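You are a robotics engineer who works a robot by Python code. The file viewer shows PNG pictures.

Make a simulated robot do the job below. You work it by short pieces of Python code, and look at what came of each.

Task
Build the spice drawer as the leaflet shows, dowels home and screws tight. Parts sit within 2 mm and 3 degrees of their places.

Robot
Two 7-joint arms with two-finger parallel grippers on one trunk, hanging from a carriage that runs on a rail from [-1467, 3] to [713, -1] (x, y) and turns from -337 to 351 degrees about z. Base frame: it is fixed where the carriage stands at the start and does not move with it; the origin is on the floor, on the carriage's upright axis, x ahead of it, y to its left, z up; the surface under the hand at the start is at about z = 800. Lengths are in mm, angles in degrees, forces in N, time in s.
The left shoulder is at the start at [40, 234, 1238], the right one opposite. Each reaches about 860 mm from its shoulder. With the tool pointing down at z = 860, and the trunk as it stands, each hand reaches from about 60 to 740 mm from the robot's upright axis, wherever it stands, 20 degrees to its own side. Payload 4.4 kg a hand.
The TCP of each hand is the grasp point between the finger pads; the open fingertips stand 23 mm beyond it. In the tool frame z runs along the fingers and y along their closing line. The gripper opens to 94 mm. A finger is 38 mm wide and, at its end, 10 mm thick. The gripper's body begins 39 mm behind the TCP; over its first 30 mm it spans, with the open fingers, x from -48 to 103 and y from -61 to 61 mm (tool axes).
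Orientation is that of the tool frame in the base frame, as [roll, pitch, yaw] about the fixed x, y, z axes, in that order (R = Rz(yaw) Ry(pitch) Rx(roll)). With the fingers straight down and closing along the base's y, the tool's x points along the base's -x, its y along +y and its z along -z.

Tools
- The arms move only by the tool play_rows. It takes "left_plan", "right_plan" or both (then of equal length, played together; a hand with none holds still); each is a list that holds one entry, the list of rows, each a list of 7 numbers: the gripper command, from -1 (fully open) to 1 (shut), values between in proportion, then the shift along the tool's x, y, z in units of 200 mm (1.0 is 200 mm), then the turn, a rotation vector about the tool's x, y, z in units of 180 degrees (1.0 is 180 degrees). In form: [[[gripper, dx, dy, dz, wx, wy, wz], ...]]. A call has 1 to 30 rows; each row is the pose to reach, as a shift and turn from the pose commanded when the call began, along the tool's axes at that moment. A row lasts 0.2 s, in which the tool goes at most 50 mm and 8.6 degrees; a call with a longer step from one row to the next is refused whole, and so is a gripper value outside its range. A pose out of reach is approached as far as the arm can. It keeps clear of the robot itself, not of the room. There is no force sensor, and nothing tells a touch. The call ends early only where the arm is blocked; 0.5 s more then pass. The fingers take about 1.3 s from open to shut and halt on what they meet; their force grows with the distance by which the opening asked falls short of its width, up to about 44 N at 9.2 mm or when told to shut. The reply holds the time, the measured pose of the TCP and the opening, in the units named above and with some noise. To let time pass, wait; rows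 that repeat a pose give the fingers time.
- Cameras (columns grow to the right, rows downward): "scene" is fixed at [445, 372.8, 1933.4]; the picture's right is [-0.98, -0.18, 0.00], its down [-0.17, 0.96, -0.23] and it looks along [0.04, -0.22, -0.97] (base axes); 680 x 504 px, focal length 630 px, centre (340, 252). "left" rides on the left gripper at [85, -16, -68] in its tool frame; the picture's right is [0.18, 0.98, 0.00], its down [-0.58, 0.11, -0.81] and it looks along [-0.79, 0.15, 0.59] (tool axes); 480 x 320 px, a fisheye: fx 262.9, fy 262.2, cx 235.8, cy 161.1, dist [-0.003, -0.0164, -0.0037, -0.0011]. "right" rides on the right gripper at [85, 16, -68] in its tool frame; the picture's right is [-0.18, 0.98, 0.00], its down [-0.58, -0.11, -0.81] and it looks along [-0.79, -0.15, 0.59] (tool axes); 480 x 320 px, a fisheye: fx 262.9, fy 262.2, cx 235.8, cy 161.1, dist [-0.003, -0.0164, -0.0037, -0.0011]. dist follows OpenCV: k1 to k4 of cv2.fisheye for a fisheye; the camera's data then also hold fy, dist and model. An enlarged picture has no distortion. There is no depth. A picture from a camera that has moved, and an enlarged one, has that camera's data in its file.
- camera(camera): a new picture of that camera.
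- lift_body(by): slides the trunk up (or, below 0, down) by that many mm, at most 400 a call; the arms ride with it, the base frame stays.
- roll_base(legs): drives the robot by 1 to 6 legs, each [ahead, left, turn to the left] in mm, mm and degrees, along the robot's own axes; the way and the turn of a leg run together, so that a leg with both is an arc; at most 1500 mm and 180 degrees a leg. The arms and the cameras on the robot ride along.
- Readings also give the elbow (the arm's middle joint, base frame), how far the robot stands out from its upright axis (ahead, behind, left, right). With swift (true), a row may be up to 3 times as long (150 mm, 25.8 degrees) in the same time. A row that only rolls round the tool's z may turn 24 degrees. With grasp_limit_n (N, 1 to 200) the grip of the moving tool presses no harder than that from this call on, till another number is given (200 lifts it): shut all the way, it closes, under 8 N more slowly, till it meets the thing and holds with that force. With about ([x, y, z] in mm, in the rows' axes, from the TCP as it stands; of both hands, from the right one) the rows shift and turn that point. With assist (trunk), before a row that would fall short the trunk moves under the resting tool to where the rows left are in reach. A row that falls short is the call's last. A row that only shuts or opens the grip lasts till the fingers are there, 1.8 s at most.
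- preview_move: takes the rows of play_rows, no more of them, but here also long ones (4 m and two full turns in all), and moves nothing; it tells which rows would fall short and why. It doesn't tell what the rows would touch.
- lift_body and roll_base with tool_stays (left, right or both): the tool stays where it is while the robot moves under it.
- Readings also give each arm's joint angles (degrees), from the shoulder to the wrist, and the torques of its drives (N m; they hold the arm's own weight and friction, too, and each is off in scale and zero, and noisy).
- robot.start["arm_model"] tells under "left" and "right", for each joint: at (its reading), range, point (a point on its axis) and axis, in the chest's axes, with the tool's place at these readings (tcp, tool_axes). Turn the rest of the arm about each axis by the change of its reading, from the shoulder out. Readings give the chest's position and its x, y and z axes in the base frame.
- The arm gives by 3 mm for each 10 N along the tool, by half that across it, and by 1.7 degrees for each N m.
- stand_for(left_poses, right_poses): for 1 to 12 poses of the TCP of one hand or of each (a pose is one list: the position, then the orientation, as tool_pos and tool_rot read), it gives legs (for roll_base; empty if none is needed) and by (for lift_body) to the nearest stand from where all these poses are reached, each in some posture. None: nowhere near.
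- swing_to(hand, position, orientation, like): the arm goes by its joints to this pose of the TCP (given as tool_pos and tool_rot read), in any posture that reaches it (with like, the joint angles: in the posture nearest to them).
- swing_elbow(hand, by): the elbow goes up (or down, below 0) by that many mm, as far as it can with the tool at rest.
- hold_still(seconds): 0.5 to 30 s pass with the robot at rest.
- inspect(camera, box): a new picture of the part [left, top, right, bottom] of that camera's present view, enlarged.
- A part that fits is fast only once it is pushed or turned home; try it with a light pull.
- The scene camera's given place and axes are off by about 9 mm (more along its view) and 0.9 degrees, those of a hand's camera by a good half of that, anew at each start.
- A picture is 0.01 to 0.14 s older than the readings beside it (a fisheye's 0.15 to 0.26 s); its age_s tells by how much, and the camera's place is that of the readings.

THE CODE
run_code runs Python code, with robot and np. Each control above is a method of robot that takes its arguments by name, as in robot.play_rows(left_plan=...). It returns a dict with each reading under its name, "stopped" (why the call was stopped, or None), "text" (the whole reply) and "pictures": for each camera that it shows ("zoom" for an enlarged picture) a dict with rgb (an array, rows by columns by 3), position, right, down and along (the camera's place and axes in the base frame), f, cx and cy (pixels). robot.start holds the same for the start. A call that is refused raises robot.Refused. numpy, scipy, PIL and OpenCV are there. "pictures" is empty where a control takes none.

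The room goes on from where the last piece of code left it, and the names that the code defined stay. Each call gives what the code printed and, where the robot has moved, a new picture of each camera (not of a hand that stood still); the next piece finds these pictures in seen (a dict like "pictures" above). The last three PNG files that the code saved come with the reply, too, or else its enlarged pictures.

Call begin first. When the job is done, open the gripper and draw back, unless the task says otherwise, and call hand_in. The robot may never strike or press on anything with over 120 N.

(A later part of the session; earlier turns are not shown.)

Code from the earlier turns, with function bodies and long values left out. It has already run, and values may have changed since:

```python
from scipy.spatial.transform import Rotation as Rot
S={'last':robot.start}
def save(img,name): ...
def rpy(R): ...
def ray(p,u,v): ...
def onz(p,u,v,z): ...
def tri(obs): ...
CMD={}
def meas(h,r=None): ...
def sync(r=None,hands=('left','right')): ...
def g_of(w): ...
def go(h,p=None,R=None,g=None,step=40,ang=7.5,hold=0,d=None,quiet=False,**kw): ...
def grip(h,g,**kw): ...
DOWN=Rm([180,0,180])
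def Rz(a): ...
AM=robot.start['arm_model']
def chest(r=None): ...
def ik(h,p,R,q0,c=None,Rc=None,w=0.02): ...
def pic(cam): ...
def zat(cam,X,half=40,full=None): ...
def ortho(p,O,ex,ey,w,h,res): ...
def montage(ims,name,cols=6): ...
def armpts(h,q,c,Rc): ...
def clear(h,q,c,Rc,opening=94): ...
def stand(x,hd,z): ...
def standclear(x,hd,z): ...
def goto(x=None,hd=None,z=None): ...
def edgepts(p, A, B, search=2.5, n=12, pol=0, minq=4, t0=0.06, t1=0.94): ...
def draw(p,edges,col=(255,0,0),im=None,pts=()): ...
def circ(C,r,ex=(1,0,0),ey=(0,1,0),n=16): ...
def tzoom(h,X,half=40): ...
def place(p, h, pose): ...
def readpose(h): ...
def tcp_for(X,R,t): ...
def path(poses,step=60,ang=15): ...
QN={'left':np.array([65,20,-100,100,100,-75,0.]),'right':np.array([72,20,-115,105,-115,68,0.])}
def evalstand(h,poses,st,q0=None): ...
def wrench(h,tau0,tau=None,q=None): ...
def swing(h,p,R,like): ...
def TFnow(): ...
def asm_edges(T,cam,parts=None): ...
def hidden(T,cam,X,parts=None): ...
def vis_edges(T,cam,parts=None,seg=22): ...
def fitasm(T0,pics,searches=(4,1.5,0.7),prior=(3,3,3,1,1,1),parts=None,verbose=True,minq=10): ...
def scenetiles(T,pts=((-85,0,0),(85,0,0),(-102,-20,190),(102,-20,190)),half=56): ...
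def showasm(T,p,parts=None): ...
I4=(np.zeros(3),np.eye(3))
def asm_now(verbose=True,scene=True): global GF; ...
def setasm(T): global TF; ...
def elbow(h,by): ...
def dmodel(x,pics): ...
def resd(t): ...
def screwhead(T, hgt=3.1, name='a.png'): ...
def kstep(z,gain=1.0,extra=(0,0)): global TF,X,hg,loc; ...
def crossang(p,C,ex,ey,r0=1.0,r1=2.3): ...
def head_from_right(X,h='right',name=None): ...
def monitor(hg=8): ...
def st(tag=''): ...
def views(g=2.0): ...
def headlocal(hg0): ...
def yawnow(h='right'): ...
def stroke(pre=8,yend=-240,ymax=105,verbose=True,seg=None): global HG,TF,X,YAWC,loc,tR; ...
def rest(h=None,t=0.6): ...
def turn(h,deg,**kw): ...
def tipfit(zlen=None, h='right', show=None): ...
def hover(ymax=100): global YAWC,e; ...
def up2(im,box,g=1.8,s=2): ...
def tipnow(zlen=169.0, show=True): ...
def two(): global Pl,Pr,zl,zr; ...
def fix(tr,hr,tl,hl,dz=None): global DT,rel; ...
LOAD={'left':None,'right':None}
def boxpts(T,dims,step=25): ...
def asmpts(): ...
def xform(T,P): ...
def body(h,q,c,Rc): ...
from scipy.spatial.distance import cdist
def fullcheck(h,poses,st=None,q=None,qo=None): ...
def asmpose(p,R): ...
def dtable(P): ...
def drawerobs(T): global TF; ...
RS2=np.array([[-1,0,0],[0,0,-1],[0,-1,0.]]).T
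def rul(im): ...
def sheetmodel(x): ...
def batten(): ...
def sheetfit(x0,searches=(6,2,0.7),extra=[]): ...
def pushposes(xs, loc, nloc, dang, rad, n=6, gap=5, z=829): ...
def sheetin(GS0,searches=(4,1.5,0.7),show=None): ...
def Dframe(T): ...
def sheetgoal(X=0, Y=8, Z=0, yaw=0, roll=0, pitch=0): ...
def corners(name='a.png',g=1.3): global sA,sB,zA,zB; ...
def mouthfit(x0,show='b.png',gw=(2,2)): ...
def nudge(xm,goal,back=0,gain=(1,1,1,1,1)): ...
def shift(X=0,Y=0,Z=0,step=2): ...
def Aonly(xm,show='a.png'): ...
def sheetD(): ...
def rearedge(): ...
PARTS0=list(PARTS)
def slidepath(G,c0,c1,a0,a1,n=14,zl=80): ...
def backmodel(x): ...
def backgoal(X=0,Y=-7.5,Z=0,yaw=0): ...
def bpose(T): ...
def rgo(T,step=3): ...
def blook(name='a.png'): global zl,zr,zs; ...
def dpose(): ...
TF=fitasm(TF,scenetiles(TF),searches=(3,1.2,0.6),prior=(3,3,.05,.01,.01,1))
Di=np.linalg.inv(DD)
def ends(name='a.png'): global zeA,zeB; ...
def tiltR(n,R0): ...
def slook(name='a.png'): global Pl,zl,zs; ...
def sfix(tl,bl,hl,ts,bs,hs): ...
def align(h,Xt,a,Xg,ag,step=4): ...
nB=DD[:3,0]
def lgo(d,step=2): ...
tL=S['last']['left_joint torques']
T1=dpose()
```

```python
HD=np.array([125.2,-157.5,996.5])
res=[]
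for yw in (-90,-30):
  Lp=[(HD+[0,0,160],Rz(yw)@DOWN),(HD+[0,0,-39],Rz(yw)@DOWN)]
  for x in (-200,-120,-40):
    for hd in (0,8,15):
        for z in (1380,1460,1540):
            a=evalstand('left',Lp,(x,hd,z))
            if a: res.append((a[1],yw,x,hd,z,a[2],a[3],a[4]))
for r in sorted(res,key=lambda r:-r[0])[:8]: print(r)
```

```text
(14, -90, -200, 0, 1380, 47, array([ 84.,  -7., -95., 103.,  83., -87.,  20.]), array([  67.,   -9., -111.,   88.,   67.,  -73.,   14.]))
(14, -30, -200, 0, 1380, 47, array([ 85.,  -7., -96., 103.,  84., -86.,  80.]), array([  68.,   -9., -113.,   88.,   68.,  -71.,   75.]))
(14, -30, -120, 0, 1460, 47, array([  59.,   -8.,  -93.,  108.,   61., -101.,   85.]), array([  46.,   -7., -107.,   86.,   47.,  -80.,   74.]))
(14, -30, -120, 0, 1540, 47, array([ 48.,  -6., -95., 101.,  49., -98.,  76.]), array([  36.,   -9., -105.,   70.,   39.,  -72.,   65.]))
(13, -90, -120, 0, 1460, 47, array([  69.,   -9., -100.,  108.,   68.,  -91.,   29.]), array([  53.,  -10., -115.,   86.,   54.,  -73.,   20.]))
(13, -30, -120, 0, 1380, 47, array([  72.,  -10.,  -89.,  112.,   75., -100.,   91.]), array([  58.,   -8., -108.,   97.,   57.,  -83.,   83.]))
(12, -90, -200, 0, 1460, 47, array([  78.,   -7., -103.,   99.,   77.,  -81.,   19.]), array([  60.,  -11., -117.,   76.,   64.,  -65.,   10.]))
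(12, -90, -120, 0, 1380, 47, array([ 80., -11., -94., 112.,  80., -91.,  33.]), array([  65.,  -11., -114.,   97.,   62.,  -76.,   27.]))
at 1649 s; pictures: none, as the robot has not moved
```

```python
rng=np.random.default_rng(0)
def leftcloud(st_,yw):
    c,Rc=stand(*st_); Lp=[(np.array([200,200,1150.]),Rz(yw)@DOWN),(HD+[0,0,160],Rz(yw)@DOWN),(HD+[0,0,-39],Rz(yw)@DOWN)]
    q,e=ik('left',*Lp[0],QN['left'],c,Rc); PP=[];RR=[];mg=1e9; rg=np.array(AM['left']['range'])
    for p,R in path(Lp,step=70):
        q,e=ik('left',p,R,q,c,Rc); P,r,_=body('left',q,c,Rc); PP.append(P);RR.append(r); mg=min(mg,np.minimum(q-rg[:,0],rg[:,1]-q).min(),-e+30)
    return np.vstack(PP),np.concatenate(RR),mg
out=[]
for st_ in ((-200,0,1400),(-200,8,1400),(-130,0,1480),(-260,5,1380)):
    PL,RL,mg=leftcloud(st_,-90); c,Rc=stand(*st_); rg=np.array(AM['right']['range']); best=[]
    for k in range(1500):
        q=np.array([rng.uniform(-40,165),rng.uniform(-20,60),rng.uniform(-135,-30),rng.uniform(10,135),rng.uniform(-130,-60),rng.uniform(0,100),0])
        P,r,_=body('right',q,c,Rc); w=clear('right',q,c,Rc); cl=min(min(v) for v in w.values())
        if cl<40: continue
        far=np.linalg.norm(P-c,axis=1)>300; d=(cdist(P[far],PL)-r[far,None]-RL).min(); tr=np.hypot(*(P[8:]-c)[:,:2].T).min()
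        if tr<230: continue
        best.append((round(min(cl,d)),round(cl),round(d),np.round(q),np.round(armpts('right',q,c,Rc)[2])))
    best.sort(key=lambda b:-b[0]); print(st_,round(mg))
    for b in best[:5]: print('  ',b)
```

```text
(-200, 0, 1400) 14
   (108, 108, 193, array([136., -17., -58.,  32., -70.,  54.,   0.]), array([ 236.,  257., 1857.]))
   (108, 108, 177, array([ 142.,   -2., -122.,   46.,  -89.,   55.,    0.]), array([ 476.,  -19., 1764.]))
   (108, 108, 232, array([ 153.,  -10.,  -44.,   17., -103.,   43.,    0.]), array([ 183.,   55., 2097.]))
   (108, 108, 226, array([ 153.,   -4.,  -81.,   13., -119.,   88.,    0.]), array([ 286., -164., 1979.]))
   (108, 108, 158, array([135.,  -9., -81.,  59., -75.,  46.,   0.]), array([ 240.,  276., 1737.]))
(-200, 8, 1400) 7
   (116, 116, 225, array([ 161.,   -1., -128.,   39.,  -81.,   75.,    0.]), array([ 326.,  -38., 1935.]))
   (116, 116, 205, array([ 155.,    1., -131.,   79.,  -79.,   66.,    0.]), array([ 378.,   52., 1654.]))
   (116, 116, 135, array([ 151.,    1., -101.,  107., -129.,   35.,    0.]), array([ 110.,  278., 1612.]))
   (116, 116, 122, array([127.,  -6., -60.,  70., -70.,  97.,   0.]), array([ 126.,  218., 1677.]))
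   (116, 116, 186, array([ 150.,   -7., -126.,   74.,  -81.,    8.,    0.]), array([ 311.,  286., 1665.]))
(-130, 0, 1480) 10
   (108, 108, 230, array([ 142.,   -3., -104.,   36., -118.,   55.,    0.]), array([ 506.,  -31., 1979.]))
   (108, 108, 287, array([ -39.,    1., -106.,   95.,  -75.,   42.,    0.]), array([-488.,  184., 1360.]))
   (108, 108, 176, array([ 121.,    3.,  -78.,   36., -125.,   49.,    0.]), array([ 619.,  -62., 1844.]))
   (108, 108, 285, array([143., -18., -49.,  26., -93.,  47.,   0.]), array([ 286.,  214., 2045.]))
   (108, 108, 176, array([122.,  -5., -61.,  81., -71.,  57.,   0.]), array([ 185.,  245., 1776.]))
(-260, 5, 1380) 9
   (112, 112, 203, array([142., -10., -46.,  23., -93.,  60.,   0.]), array([ 199.,  147., 1950.]))
   (112, 112, 175, array([136.,  -3., -62.,  17., -75.,  76.,   0.]), array([ 315.,   58., 1842.]))
   (112, 112, 169, array([ 139.,   -3., -125.,   59.,  -87.,   58.,    0.]), array([ 412.,   73., 1613.]))
   (112, 112, 154, array([ 136.,  -17.,  -78.,   82., -109.,   22.,    0.]), array([ -65.,  399., 1648.]))
   (112, 112, 166, array([ 137.,    6., -116.,   76.,  -93.,   59.,    0.]), array([ 373.,   76., 1563.]))
at 1649 s; pictures: none, as the robot has not moved
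```

```python
c,Rc=chest(); _,_,pP,RP=armpts('right',np.array([135.,6,-114,78,-92,62,-40]),c,Rc); print(pP,rpy(RP))
W=[CMD['right'],(pP,RP)]; print(fullcheck('right',path(W,step=40)))
go('right',pP,RP,step=40); rest(t=0.5); print(S['last']['right_elbow'])
W=[CMD['left'],(np.array([440,340,950.]),RS2),(np.array([480,260,1080.]),Rz(-45)@DOWN)]; print(fullcheck('left',path(W,step=40)))
for w in W[1:]: go('left',*w,step=35,g=g_of(52),quiet=True)
rest('left',t=0.5); print(standclear(-190,2,1400))
```

```text
[ 752.47  194.46 1414.19] [129.46  17.42 121.84]
{'err': np.float64(0.0), 'marg': 31, 'q': array([ 124.,    9.,  -97.,   78., -106.,   75.,  -42.])}
right t=1651.4 pos=[ 750.9  193.7 1412.9] rot=[129.5  17.5 121.8] open=35.6 err=[-1.57 -0.76 -1.29] rerr=[-0.09 -0.01 -0.05] q=[ 124.    9.  -97.   78. -106.   75.  -42.] 
[568.5, -163.2, 1463.4]
{'err': np.float64(0.1), 'marg': 6, 'q': array([  64.,   43.,  -62.,  132.,   82., -109.,   23.]), 'hand-table': 44, 'hand-drawer': 48}
left t=1656.8 pos=[ 480.1  260.5 1079.7] rot=[179.8   0.4 135. ] open=52.2 err=[ 0.1  0.5 -0.3] rerr=[-0.14 -0.42  0.  ] q=[  69.   45.  -68.  132.   83. -104.   23.] 
{'left': {'wall': [524.0, 509.0], 'leaflet': [534.0, 455.0], 'cab': [942.0, 922.0], 'table': [509.0, 402.0], 'drivers': [434.0, 331.0], 'drawer': [511.0, 380.0]}, 'right': {'wall': [84.0, 382.0], 'leaflet': [439.0, 511.0], 'cab': [821.0, 697.0], 'table': [542.0, 697.0], 'drivers': [355.0, 580.0], 'drawer': [727.0, 612.0]}}
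at 1657 s; pictures: scene, right, left
```

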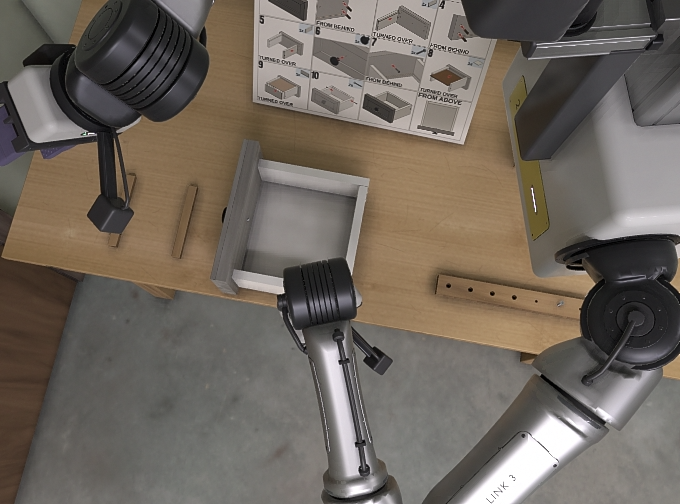

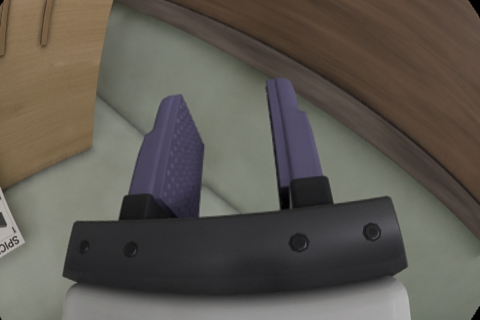

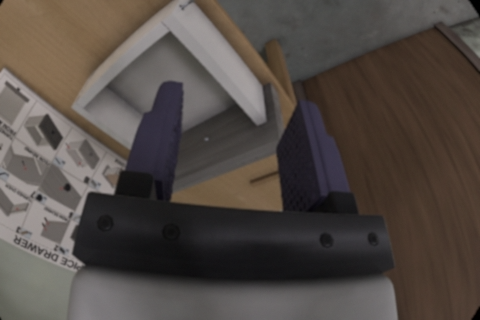

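```python
goto(-190,2,1400); sync()
zs=zat('scene',HD,half=22)
W=[CMD['left'],(np.array([150,20,1130.]),Rz(-80)@DOWN),(HD+[0,0,55],Rz(-90)@DOWN)]; c_=fullcheck('left',path(W,step=30)); print(c_)
for w in W[1:]: go('left',*w,step=30,quiet=True)
rest('left',t=0.6); print(S['last']['left_joint angles'])
zl=zat('left',HD-[0,0,15],half=45)
montage([np.clip(zl['rgb']*1.3,0,255).astype(np.uint8),zs['rgb']],'a.png')
```

```text
stand [-188.2, -1.6, 1.2] [-187.4, -0.8, 1399.1]
{'err': np.float64(0.0), 'marg': 11, 'q': array([ 58.,  -7., -93.,  96.,  59., -94.,  11.]), 'hand-drivers': 14}
left t=1669.5 pos=[ 127.8 -157.6 1052.9] rot=[-179.8    0.1   90. ] open=52.2 err=[ 2.6 -0.1  1.4] rerr=[-0.1  0.2 -0. ] q=[ 60.  -7. -94.  96.  61. -93.  12.] 
[60.2, -6.9, -93.9, 95.8, 60.6, -92.7, 11.6]
at 1669 s; pictures: scene, right, left, a.png
```

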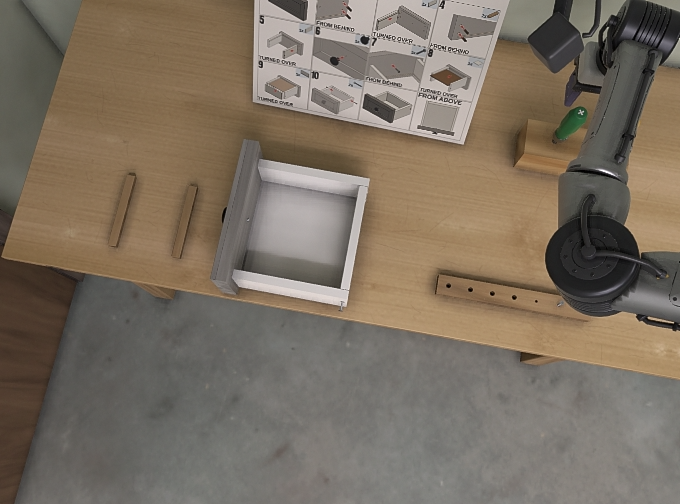

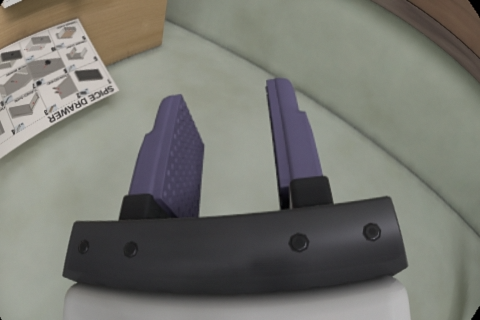

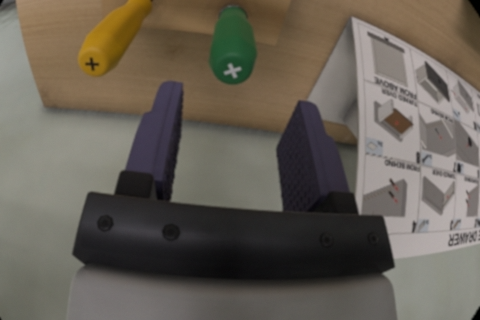

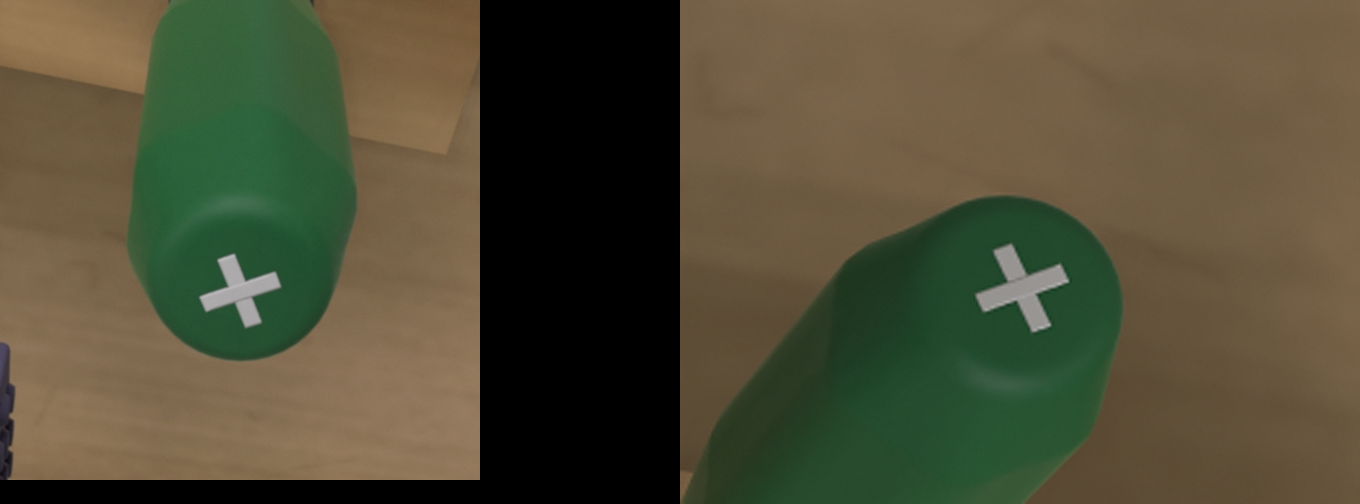

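```python
Xh,e=tri([(zl,240,291),(zs,342,288)]); print(Xh,e)
Pl=readpose('left'); a=place(zl,'left',Pl); Xl=onz(a,240,291,Xh[2]); print(Xl)
lean=(Xh-np.array([125.3,-157.8,807.3])); lean/=np.linalg.norm(lean); print(lean)
Rp_=tiltR(lean,Rz(-90)@DOWN); off=CMD['left'][0]-Pl[0]; print(off)
go('left',Xh+lean*20,Rp_,step=12,quiet=True,skip=('drivers',)); go('left',Xh-lean*30,step=8,quiet=True,skip=('drivers',)); rest('left',t=0.6); tL=S['last']['left_joint torques']
print(meas('left')[0]-Xh)
for k in range(5):
    go('left',d=-lean*2.5,step=2.5,quiet=True,skip=('drivers',)); rest('left',t=0.5); F=wrench('left',tL)[0]; print(meas('left')[0]-Xh,F)
    if F[2]<-3: break
```

```text
[ 124.28 -154.35  994.3 ] [array([-1.,  3.]), array([-1.6,  3.4])]
[ 124.68 -153.28  994.3 ]
[-0.01  0.02  1.  ]
[-2.14  0.04 -2.37]
left t=1673.1 pos=[ 126.9 -155.6  965.6] rot=[179.7   1.1  89.9] open=52.2 err=[ 2.45 -0.69  1.3 ] rerr=[-0.04  0.01 -0.1 ] q=[  54.   -6. -100.   88.   54.  -83.    8.] 
[  2.62  -1.25 -28.7 ]
left t=1674.1 pos=[ 125.1 -155.1  962.8] rot=[179.7   1.1  89.9] open=52.2 err=[ 0.64 -0.15  1.  ] rerr=[-0.04  0.01 -0.1 ] q=[  54.   -7. -100.   87.   54.  -83.    8.] 
[  0.82  -0.75 -31.5 ] [-0.58 -0.56  1.58]
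left t=1675.2 pos=[ 125.7 -154.6  961.2] rot=[179.7   1.1  89.9] open=52.2 err=[1.23 0.4  1.9 ] rerr=[-0.04  0.01 -0.1 ] q=[  54.   -7. -101.   87.   54.  -83.    8.] 
[  1.42  -0.25 -33.1 ] [0.07 0.54 0.5 ]
left t=1676.1 pos=[ 126.1 -154.3  957.5] rot=[179.7   1.1  89.9] open=52.2 err=[1.61 0.74 0.7 ] rerr=[-0.04  0.01 -0.1 ] q=[  54.   -7. -101.   86.   54.  -82.    8.] 
[  1.82   0.05 -36.8 ] [-0.18 -1.08  0.44]
left t=1677.1 pos=[ 126.3 -155.   956.2] rot=[179.7   1.1  89.9] open=52.2 err=[1.8  0.09 1.9 ] rerr=[-0.04  0.01 -0.1 ] q=[  54.   -7. -101.   86.   54.  -82.    7.] 
[  2.02  -0.65 -38.1 ] [-0.96 -0.63 -3.08]
at 1677 s; pictures: scene, left
```

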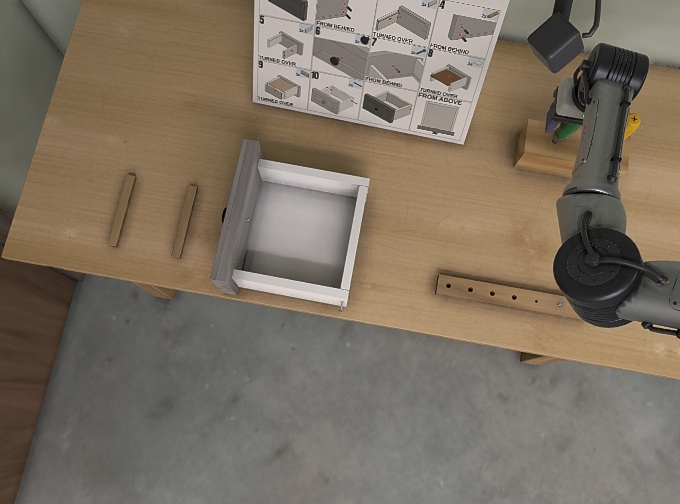

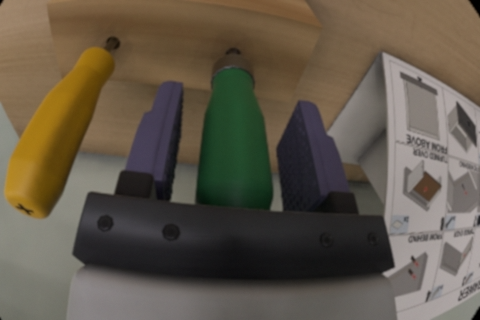

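```python
go('left',d=[-1.5,0,0.5],quiet=True,skip=('drivers',)); grip('left',1.0,grasp_limit_n=200,skip=('drivers',)); rest('left',t=0.6); print(S['last']['left_opening'])
go('left',d=lean*85,step=8,quiet=True,skip=('drivers',)); rest('left',t=0.6)
DTL=np.array([0,0,149.]); zt=place(tzoom('left',DTL,20),'left',I4); f=pic('scene'); Pl=readpose('left'); zs=zat('scene',Pl[0]+Pl[1]@DTL,half=20,full=f)
montage([np.clip(draw(zt,circ(DTL,1))*1.3,0,255).astype(np.uint8),zs['rgb']],'a.png')
```

```text
left t=1678.7 pos=[ 125.5 -155.   956. ] rot=[179.7   1.2  90. ] open=26.7 err=[2.5  0.09 1.2 ] rerr=[-0.14  0.01  0.  ] q=[  54.   -6. -101.   87.   54.  -82.    8.] 
left t=1679.3 pos=[ 125.5 -155.   956. ] rot=[179.7   1.2  90. ] open=26.7 err=[2.5  0.09 1.2 ] rerr=[-0.14  0.01  0.  ] q=[  54.   -6. -101.   87.   54.  -82.    8.] 
26.7
left t=1682.6 pos=[ 125.4 -153.5 1042.3] rot=[179.7   1.1  90. ] open=26.6 err=[2.86 0.02 2.51] rerr=[-0.04  0.01  0.  ] q=[ 60.  -6. -95.  96.  59. -90.  12.]
at 1683 s; pictures: scene, left, a.png
```

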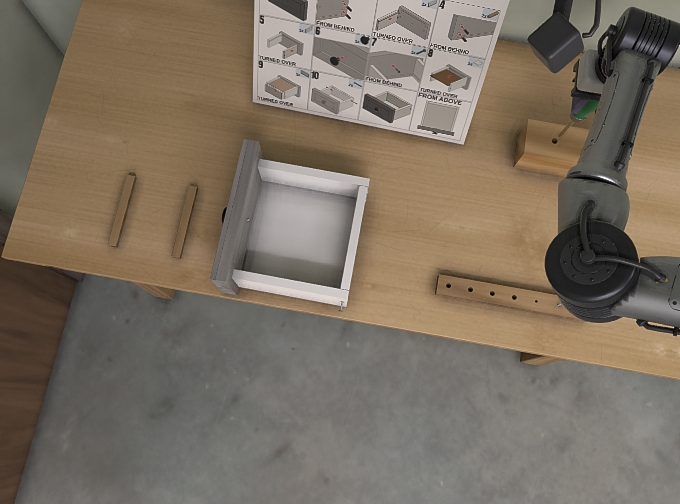

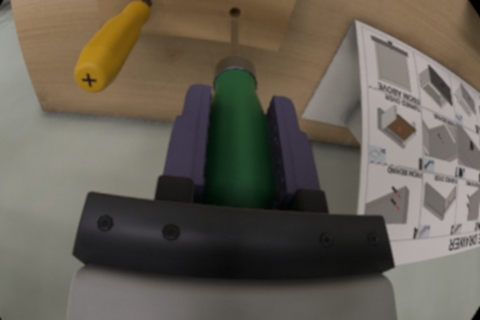

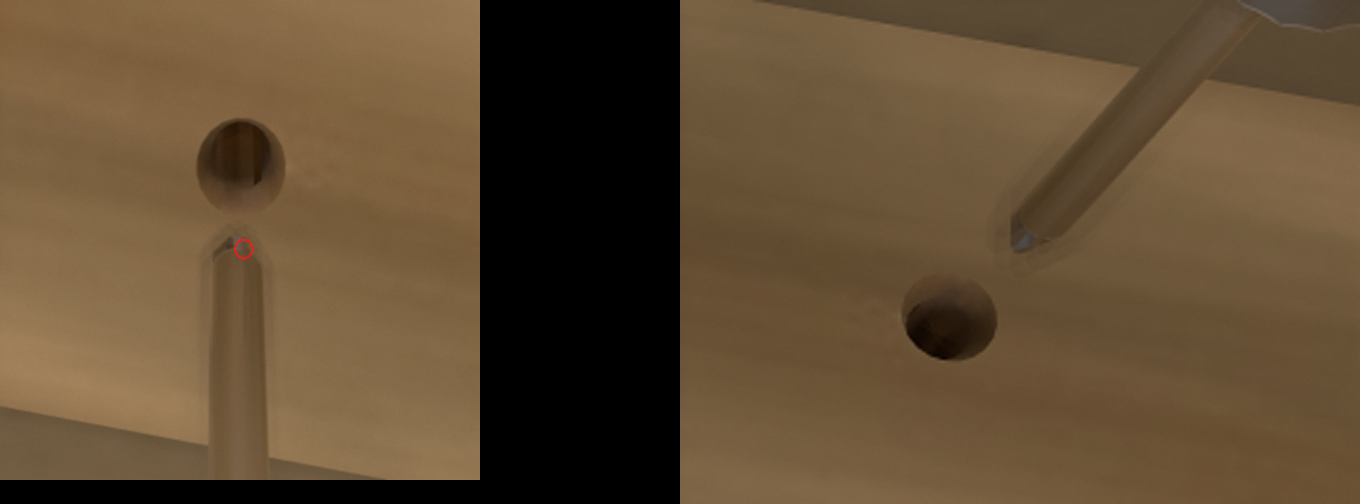

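```python
a=place(zt,'left',Pl); Xt,e=tri([(a,238,233),(zs,334,250)]); print(Pl[1].T@(Xt-Pl[0]),e)
d=ray(zt,238,233); o=zt['position']; DTL=o+d*(149.5-o[2])/d[2]; print(DTL)
LOAD['left']=np.array([DTL*t for t in np.linspace(0.2,1,8)])
W=[CMD['left'],(np.array([150,20,1110.]),Rz(-70)@DOWN),(np.array([170,300,1120.]),Rz(-20)@DOWN),(np.array([110,440,1030.]),RS2)]; c_=fullcheck('left',path(W,step=30,ang=8)); print(c_)
for w in W[1:]: go('left',*w,step=30,ang=6,quiet=True,skip=('drivers',))
rest('left',t=0.5); print(standclear(160,15,1250))
goto(160,15,1250); sync()
W=[CMD['right'],(np.array([600,110,1100.]),Rz(-60)@DOWN)]; c_=fullcheck('right',path(W,step=30,ang=8)); print(c_)
go('right',*W[1],step=40); rest(t=0.5)
```

```text
[ -0.79  -0.51 152.44] [array([0.2, 9.1]), array([-0.2,  8.1])]
[  1.35  -0.93 149.5 ]
{'err': np.float64(0.4), 'marg': 1, 'q': array([  2.,  69., -41.,  78., 163., -89., -40.]), 'hand-drivers': 2, 'load-drivers': 0}
left t=1691.0 pos=[ 109.6  440.6 1031.8] rot=[ -90.1    0.2 -179.9] open=26.6 err=[-0.4  0.6  1.8] rerr=[ 0.1 -0.2  0.1] q=[  3.  70. -42.  78. 164. -89. -40.] 
{'left': {'wall': [579.0, 871.0], 'leaflet': [508.0, 619.0], 'cab': [813.0, 795.0], 'table': [361.0, 252.0], 'drivers': [384.0, 636.0], 'drawer': [415.0, 287.0]}, 'right': {'wall': [126.0, 506.0], 'leaflet': [124.0, 543.0], 'cab': [494.0, 379.0], 'table': [392.0, 549.0], 'drivers': [201.0, 707.0], 'drawer': [398.0, 426.0]}}
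stand [156.5, 0.7, 15.5] [161.3, -0.1, 1250.2]
{'err': np.float64(0.0), 'marg': 32, 'q': array([ 101.,   19., -102.,  107.,  -82.,   80.,  -19.])}
right t=1701.1 pos=[ 600.1  109.5 1101.5] rot=[180.    0.  119.8] open=35.6 err=[ 0.1 -0.5  1.5] rerr=[-0.   0.  -0.2] q=[ 102.   19. -102.  107.  -82.   80.  -18.]
at 1702 s; pictures: scene, right, left
```

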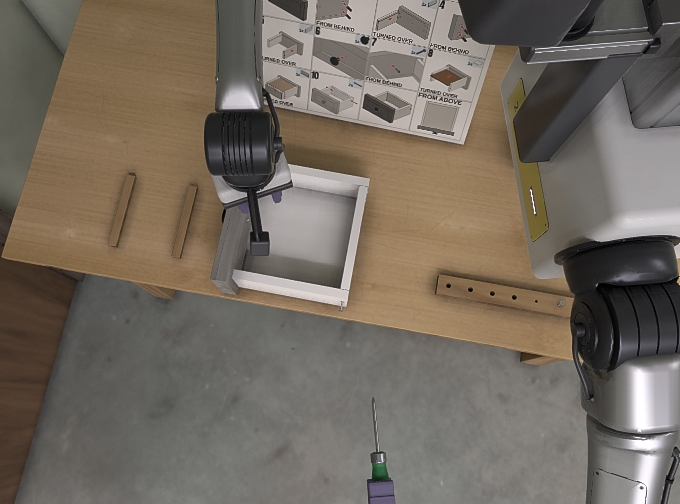

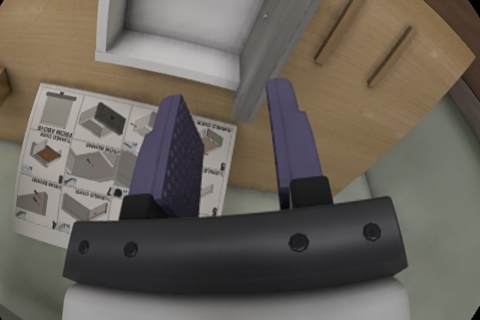

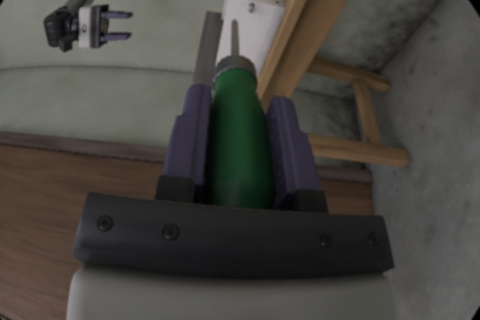

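```python
elbow('left',-50)
TF=fitasm(TF,scenetiles(TF),searches=(3,1.2,0.6),prior=(3,3,.05,.01,.01,1),parts=PARTS0); DD=Dframe(TF); Di=np.linalg.inv(DD); drawerobs(TF); nB=DD[:3,0]
pg=xform(DD,np.array([[0,-7.5,57.]]))[0]; Rg=DD[:3,:3]@Rz(-0.3)@Rz(-180)@DOWN; print(rpy(Rg),pg)
W=[CMD['right'],(pg+[0,0,70],Rg),(pg,Rg)]; print(fullcheck('right',path(W,step=30,ang=8)))
go('right',*W[1],step=30,quiet=True); go('right',*W[2],step=8,skip=('drawer',)); rest(t=0.6)
def backin():
    z=place(tzoom('right',[35,0,-14],60),'right',I4); out=[]
    for s in (-1,1):
        ob=edgepts(z,[25,s*7.3,-15],[50,s*7.3,-15],search=4,n=6,minq=8); out.append([np.round((o+d*(-15-o[2])/d[2])[1],2) for o,d in ob])
    return z,out
z,o=backin(); print(o); save(z['rgb'],'a.png')
```

```text
elbow None [51.2, 544.4, 1054.6] [-9.5, 59.9, -15.9, 78.4, 150.4, -93.3, -29.2]
asm fit [-0.08 -0.05  0.02  0.    0.    0.05] n 178 inl 155 sd [0.04 0.04 0.08 0.01 0.01 0.02]
[179.99  -0.04  89.26] [455.69  91.25 870.1 ]
{'err': np.float64(0.0), 'marg': 21, 'q': array([  80.,   10., -120.,  116., -115.,   67.,   41.]), 'hand-table': 47, 'hand-drawer': 10}
right t=1707.5 pos=[454.7  91.7 871.3] rot=[-180.    -0.5   89.4] open=35.6 err=[-0.99  0.45  1.2 ] rerr=[0.46 0.   0.14] q=[  79.   10. -119.  117. -115.   68.   40.] 
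[[np.float64(-5.6), np.float64(-5.62), np.float64(-5.64), np.float64(-5.66), np.float64(-5.68), np.float64(-5.7)], [np.float64(8.43), np.float64(8.4), np.float64(8.37), np.float64(8.33), np.float64(8.3), np.float64(8.28)]]
at 1708 s; pictures: scene, right, a.png
```

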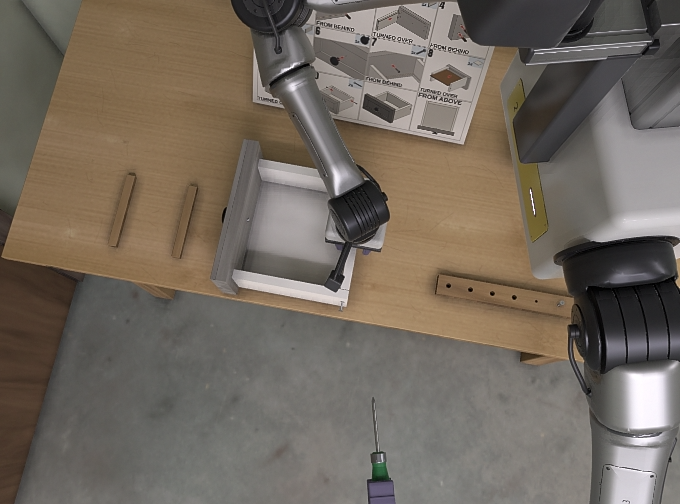

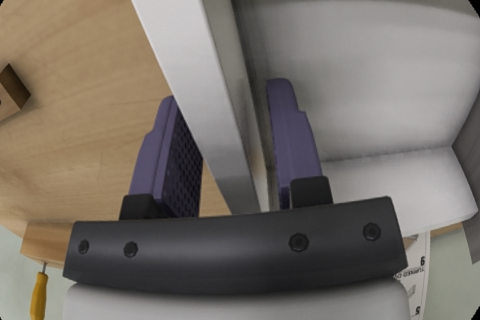

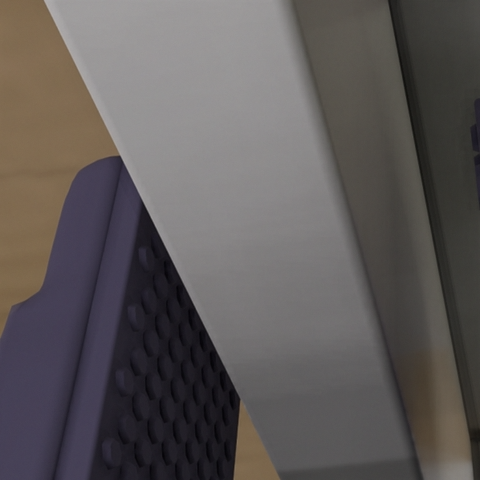

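```python
go('right',d=[0.9,0,0],quiet=True,skip=('drawer',)); rest(t=0.5); print(backin()[1])
grip('right',1.0,skip=('drawer',)); rest(t=0.6); tR=S['last']['right_joint torques']
HS=xform(DD,np.array([[110.15+17.3,-7.5,37.5]]))[0]; RSD=DD[:3,:3]@Rz(-90)@RS2
W=[CMD['left'],(tcp_for(HS+nB*40,RSD,DTL),RSD),(tcp_for(HS+nB*12,RSD,DTL),RSD)]; print(fullcheck('left',path(W,step=20)))
go('left',*W[1],step=25,quiet=True); go('left',*W[2],step=8); rest('left',t=0.6)
def dlook(name='a.png',out=12):
    global zl,zs,Pl
    Pl=readpose('left'); zl=place(tzoom('left',DTL+[0,0,4],20),'left',Pl); zs=zat('scene',xform(DD,np.array([[110+out,-7.5,37.5]]))[0],half=24)
    if name: montage([np.clip(zl['rgb']*1.2,0,255).astype(np.uint8),zs['rgb']],name)
dlook()
```

```text
[[np.float64(-7.02), np.float64(-7.05), np.float64(-7.07), np.float64(-7.09), np.float64(-7.11), np.float64(-7.13)], [np.float64(7.29), np.float64(7.25), np.float64(7.23), np.float64(7.19), np.float64(7.16), np.float64(7.14)]]
right t=1710.5 pos=[456.4  90.2 871.7] rot=[-179.9    0.    89.4] open=14.6 err=[-0.19 -1.05  1.6 ] rerr=[-0.04  0.11  0.14] q=[  79.   10. -119.  117. -115.   68.   40.] 
{'err': np.float64(0.0), 'marg': 14, 'q': array([ 14.,  43., -31.,  74., 135., -95., -19.]), 'load-table': 52, 'load-drawer': 29}
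left t=1714.9 pos=[458.2 380.9 849.5] rot=[-90.1   0.2 179.5] open=26.6 err=[-1.07  0.71 -0.36] rerr=[ 0.06 -0.19 -0.06] q=[ 13.  42. -30.  74. 134. -96. -19.] 
left t=1715.5 pos=[458.2 380.9 849.5] rot=[-90.1   0.2 179.5] open=26.6 err=[-1.07  0.71 -0.36] rerr=[ 0.06 -0.19 -0.06] q=[ 13.  42. -30.  74. 134. -96. -19.]
at 1716 s; pictures: scene, right, left, a.png
```

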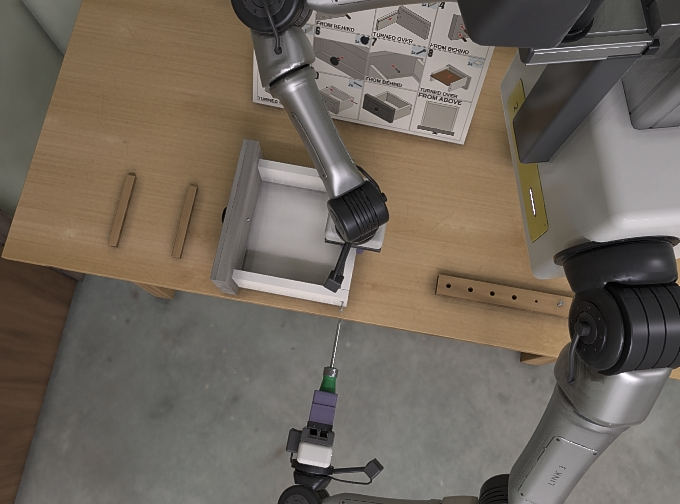

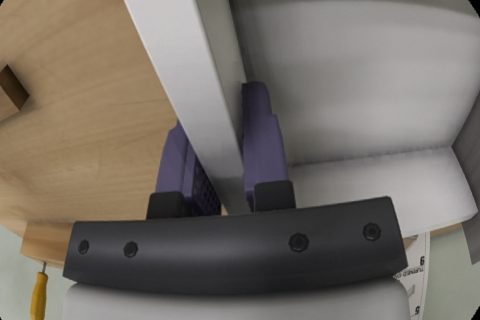

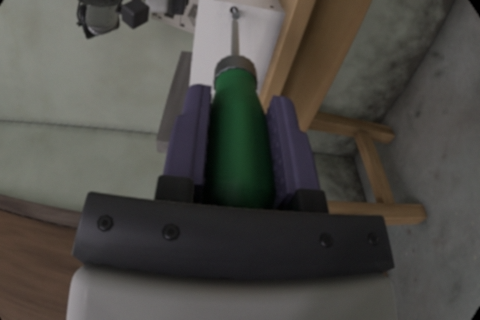

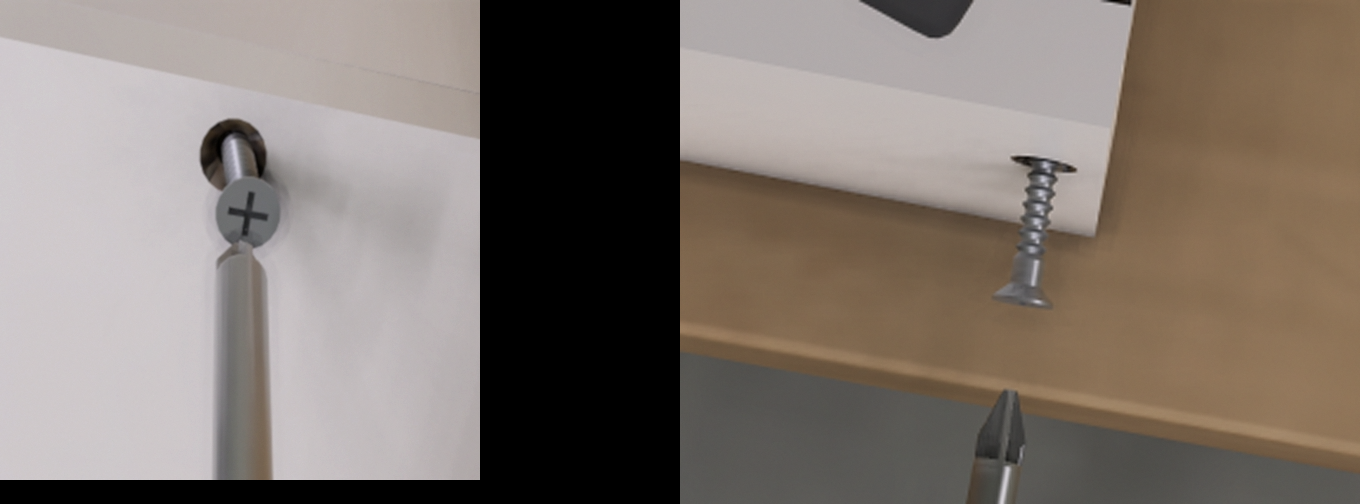

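```python
def T3(l,s): X,e=tri([(zl,*l),(zs,*s)]); return X
Xhead=T3((248,213),(342,299)); Xhole=T3((233,156),(364,164)); Xt=T3((242,241),(331,390))
print('head-hole',DD[:3,:3].T@(Xhead-Xhole),'tip-head',DD[:3,:3].T@(Xt-Xhead),'tip in tool',Pl[1].T@(Xt-Pl[0]))
z1=zat('scene',xform(DD,np.array([[98,-5,60.]]))[0],half=20); z2=zat('right',xform(DD,np.array([[-95,-12,20.]]))[0],half=40)
montage([z1['rgb'],z2['rgb']],'a.png')
```

```text
head-hole [16.72  0.4  -1.77] tip-head [11.33  1.03  0.98] tip in tool [  0.51  -0.34 151.53]
at 1716 s; pictures: a.png
```

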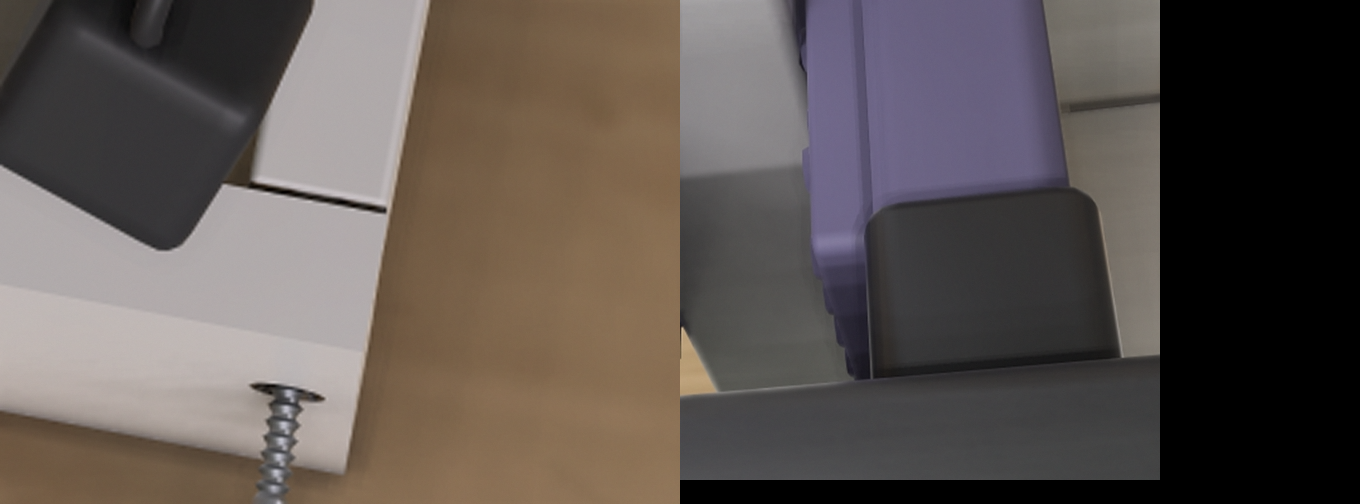

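```python
zt=place(zl,'left',I4); d=ray(zt,242,241); o=zt['position']; DTL=o+d*(150.5-o[2])/d[2]; print(DTL)
rel=Xt-Xhead; lgo(-rel+nB*1.5,step=3); dlook()
```

```text
[  1.18  -0.44 150.5 ]
left t=1717.4 pos=[458.4 370.5 850.4] rot=[-90.1   0.1 179.5] open=26.6 err=[-1.83  0.14  1.53] rerr=[ 0.06 -0.09 -0.06] q=[ 13.  42. -31.  75. 134. -94. -19.]
at 1717 s; pictures: scene, left, a.png
```

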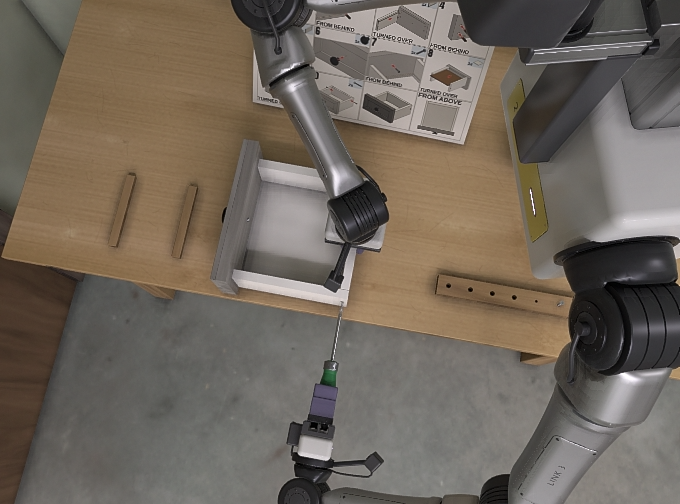

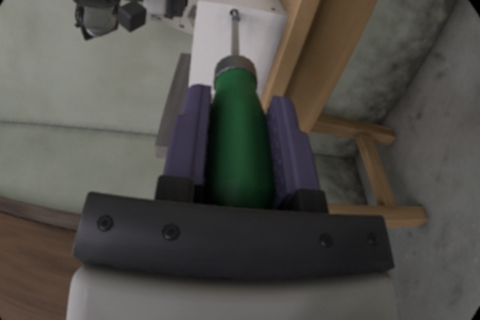

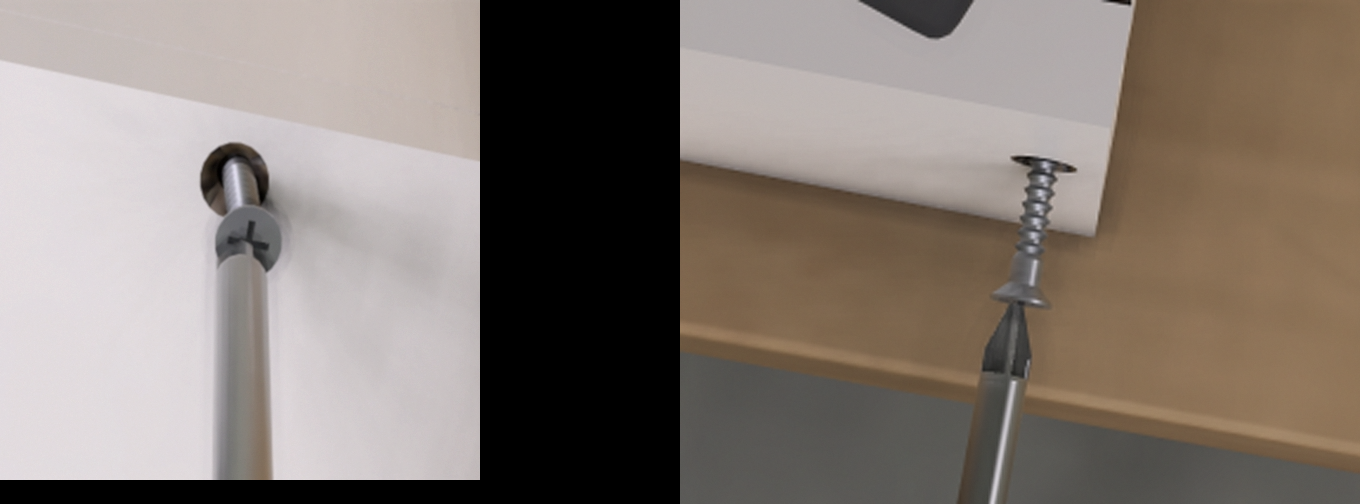

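```python
tL=S['last']['left_joint torques']
def lst(tag=''):
    p,R=meas('left'); F=wrench('left',tL)[0]; e=np.degrees(Rot.from_matrix(CMD['left'][1].T@R).as_rotvec())
    print(tag,'tip',np.round(xform(Di,(p+R@DTL)[None])[0]-[110.15,-7.5,37.5],1),'lag',np.round(DD[:3,:3].T@(p-CMD['left'][0]),1),'F',np.round(DD[:3,:3].T@F,1),'rollerr',round(e[2],1),'t7',S['last']['left_joint torques'][6],'q7',S['last']['left_joint angles'][6],'open',S['last']['left_opening'])
lst(); lgo(-nB*5+[-0.3,0,-0.4],step=1.3); lst(); dlook()
```

```text
tip [18.6  0.8 -0.1] lag [0.1 1.8 1.5] F [0. 0. 0.] rollerr 0.1 t7 -0.02 q7 -19.0 open 26.6
left t=1719.0 pos=[459.  365.6 850.5] rot=[-90.1   0.1 179.5] open=26.6 err=[-0.89  0.24  2.03] rerr=[ 0.06 -0.09 -0.06] q=[ 13.  42. -31.  76. 134. -93. -19.] 
 tip [13.7  0.1 -0. ] lag [0.2 0.9 2. ] F [-2.8 -0.9 -1.3] rollerr 0.1 t7 -0.08 q7 -18.9 open 26.6
at 1719 s; pictures: scene, left, a.png
```

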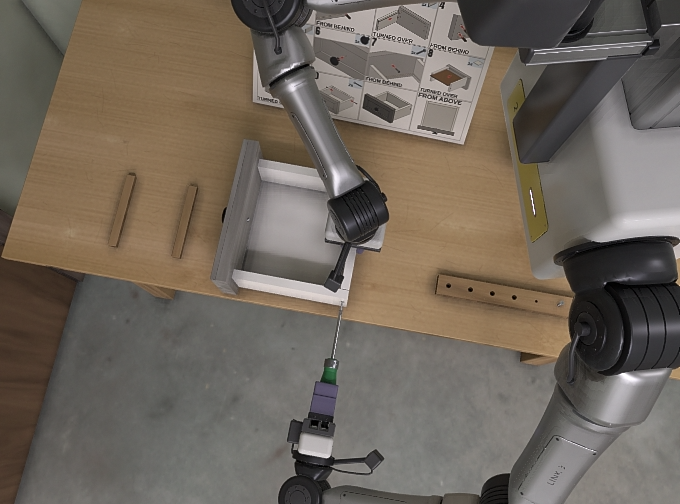

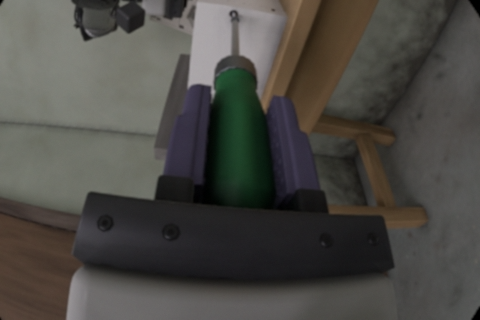

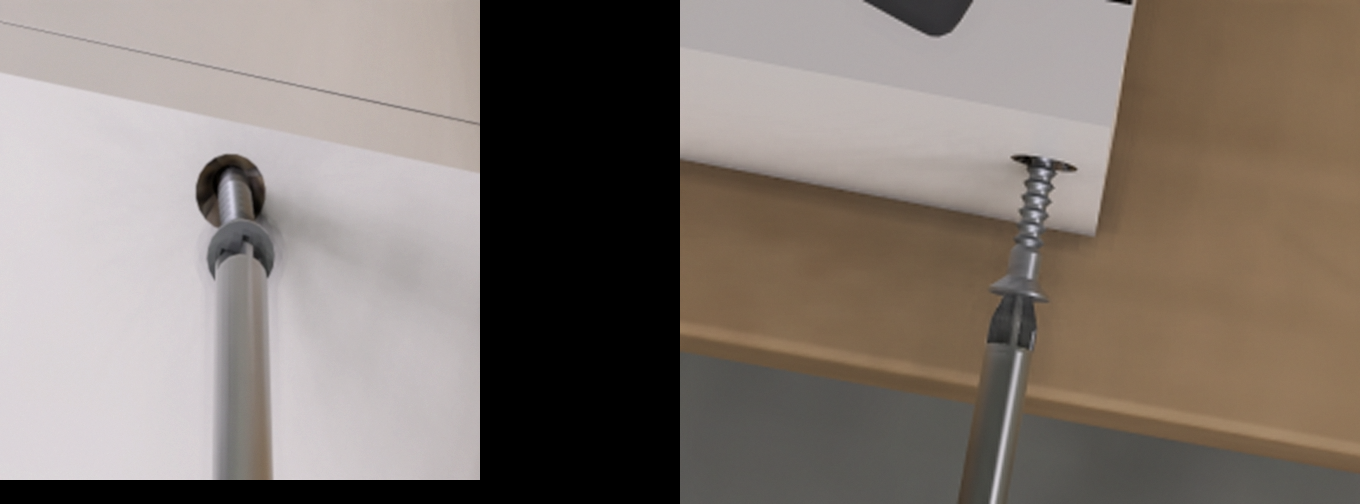

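```python
lgo([0,0,1.1]); 
go('right',d=[0,0,-6],step=2,quiet=True,skip=('drawer','table')); rest(t=0.5); print('right',wrench('right',tR)[0])
def lturn(deg,dz=0,step=10): 
    n=int(np.ceil(abs(deg)/step))
    r=turn('left',deg,dz=dz,step=step,tip=DTL,skip=('drawer','table')); rest('left',t=0.5); return r
p0,R0=CMD['left']; print(fullcheck('left',[(p0,R0@Rz(a)) for a in list(range(0,-131,-10))+list(range(-130,171,10))]))
lgo(-nB*2); lturn(-125); lst('back'); 
def headout():
    z=zat('scene',xform(DD,np.array([[120,-7.5,37.5]]))[0],half=20); im,a,b=ortho(z,xform(DD,np.array([[122,-7.5,37.5]]))[0],DD[:3,0],-DD[:3,1],44,24,0.1); return np.clip(im*1.2,0,255).astype(np.uint8)
ims=[headout()]
lgo(-nB*5); lst('press'); ims.append(headout())
for k in range(3):
    lturn(95,dz=0.4); lst('fwd'); ims.append(headout())
montage(ims,'a.png',cols=3)
```

```text
left t=1720.2 pos=[457.6 366.2 849.5] rot=[-90.2   0.1 179.6] open=26.6 err=[-2.29  0.84 -0.07] rerr=[ 0.16 -0.1   0.04] q=[ 13.  42. -31.  76. 134. -93. -19.] 
right [  1.15   3.8  -13.23]
{'err': np.float64(15.1), 'marg': 1, 'q': array([   7.,   20.,    5.,   76.,  107., -114., -171.]), 'load-table': 48, 'load-drawer': 14}
left t=1722.6 pos=[457.6 366.6 849.8] rot=[-90.3   0.1 179.5] open=26.6 err=[-2.27  3.24  0.24] rerr=[ 0.26 -0.1  -0.06] q=[ 13.  42. -31.  76. 134. -93. -19.] 
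left t=1726.1 pos=[456.6 366.9 849.1] rot=[ 90.  -55.   -0.2] open=26.6 err=[-1.06  3.53 -0.18] rerr=[-0.04  0.01  0.24] q=[ 22.  50. -53.  76. 148. -86.  97.] 
back tip [15.  -0.4 -0.9] lag [ 3.5  1.1 -0.2] F [-2.  -4.5 -3.1] rollerr -0.0 t7 -0.09 q7 96.9 open 26.6
left t=1727.5 pos=[455.8 365.5 850.9] rot=[ 90.4 -55.   -0.6] open=26.6 err=[-1.82  7.13  1.62] rerr=[0.19 0.   0.17] q=[ 22.  50. -53.  77. 148. -85.  97.] 
press tip [13.6  0.5  0.3] lag [7.1 1.9 1.6] F [-10.7  -4.5  -3. ] rollerr -0.0 t7 -0.07 q7 97.1 open 26.6
left t=1730.5 pos=[459.4 365.2 850.1] rot=[ -90.2  -30.4 -180. ] open=26.6 err=[-0.06  7.24  1.07] rerr=[0.14 0.41 0.34] q=[ 13.  43. -32.  76. 135. -92.  11.] 
fwd tip [13.3 -1.7 -0.1] lag [7.2 0.1 1.1] F [-14.7  -0.5  -1.4] rollerr -0.4 t7 -0.15 q7 11.2 open 26.6
left t=1733.5 pos=[458.1 364.5 852.1] rot=[-91.2  64.6 178.8] open=26.6 err=[-1.44  6.94  1.22] rerr=[0.48 0.4  0.33] q=[   8.   34.  -16.   77.  123. -100.  -76.] 
fwd tip [12.6 -0.3 -0.8] lag [6.9 1.5 1.2] F [-19.1   2.3   1. ] rollerr -0.4 t7 -0.1 q7 -76.4 open 26.6
left t=1736.3 pos=[455.4 364.4 851.3] rot=[90.4 20.2  0.5] open=26.6 err=[-2.29  7.23  0.49] rerr=[0.34 0.21 0.8 ] q=[   6.   27.   -5.   78.  115. -107. -168.] 
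fwd tip [12.5 -0.7 -1.2] lag [7.2 2.3 0.5] F [-22.2   5.8   3.8] rollerr -0.2 t7 -0.17 q7 -167.6 open 26.6
at 1736 s; pictures: scene, left, a.png
```

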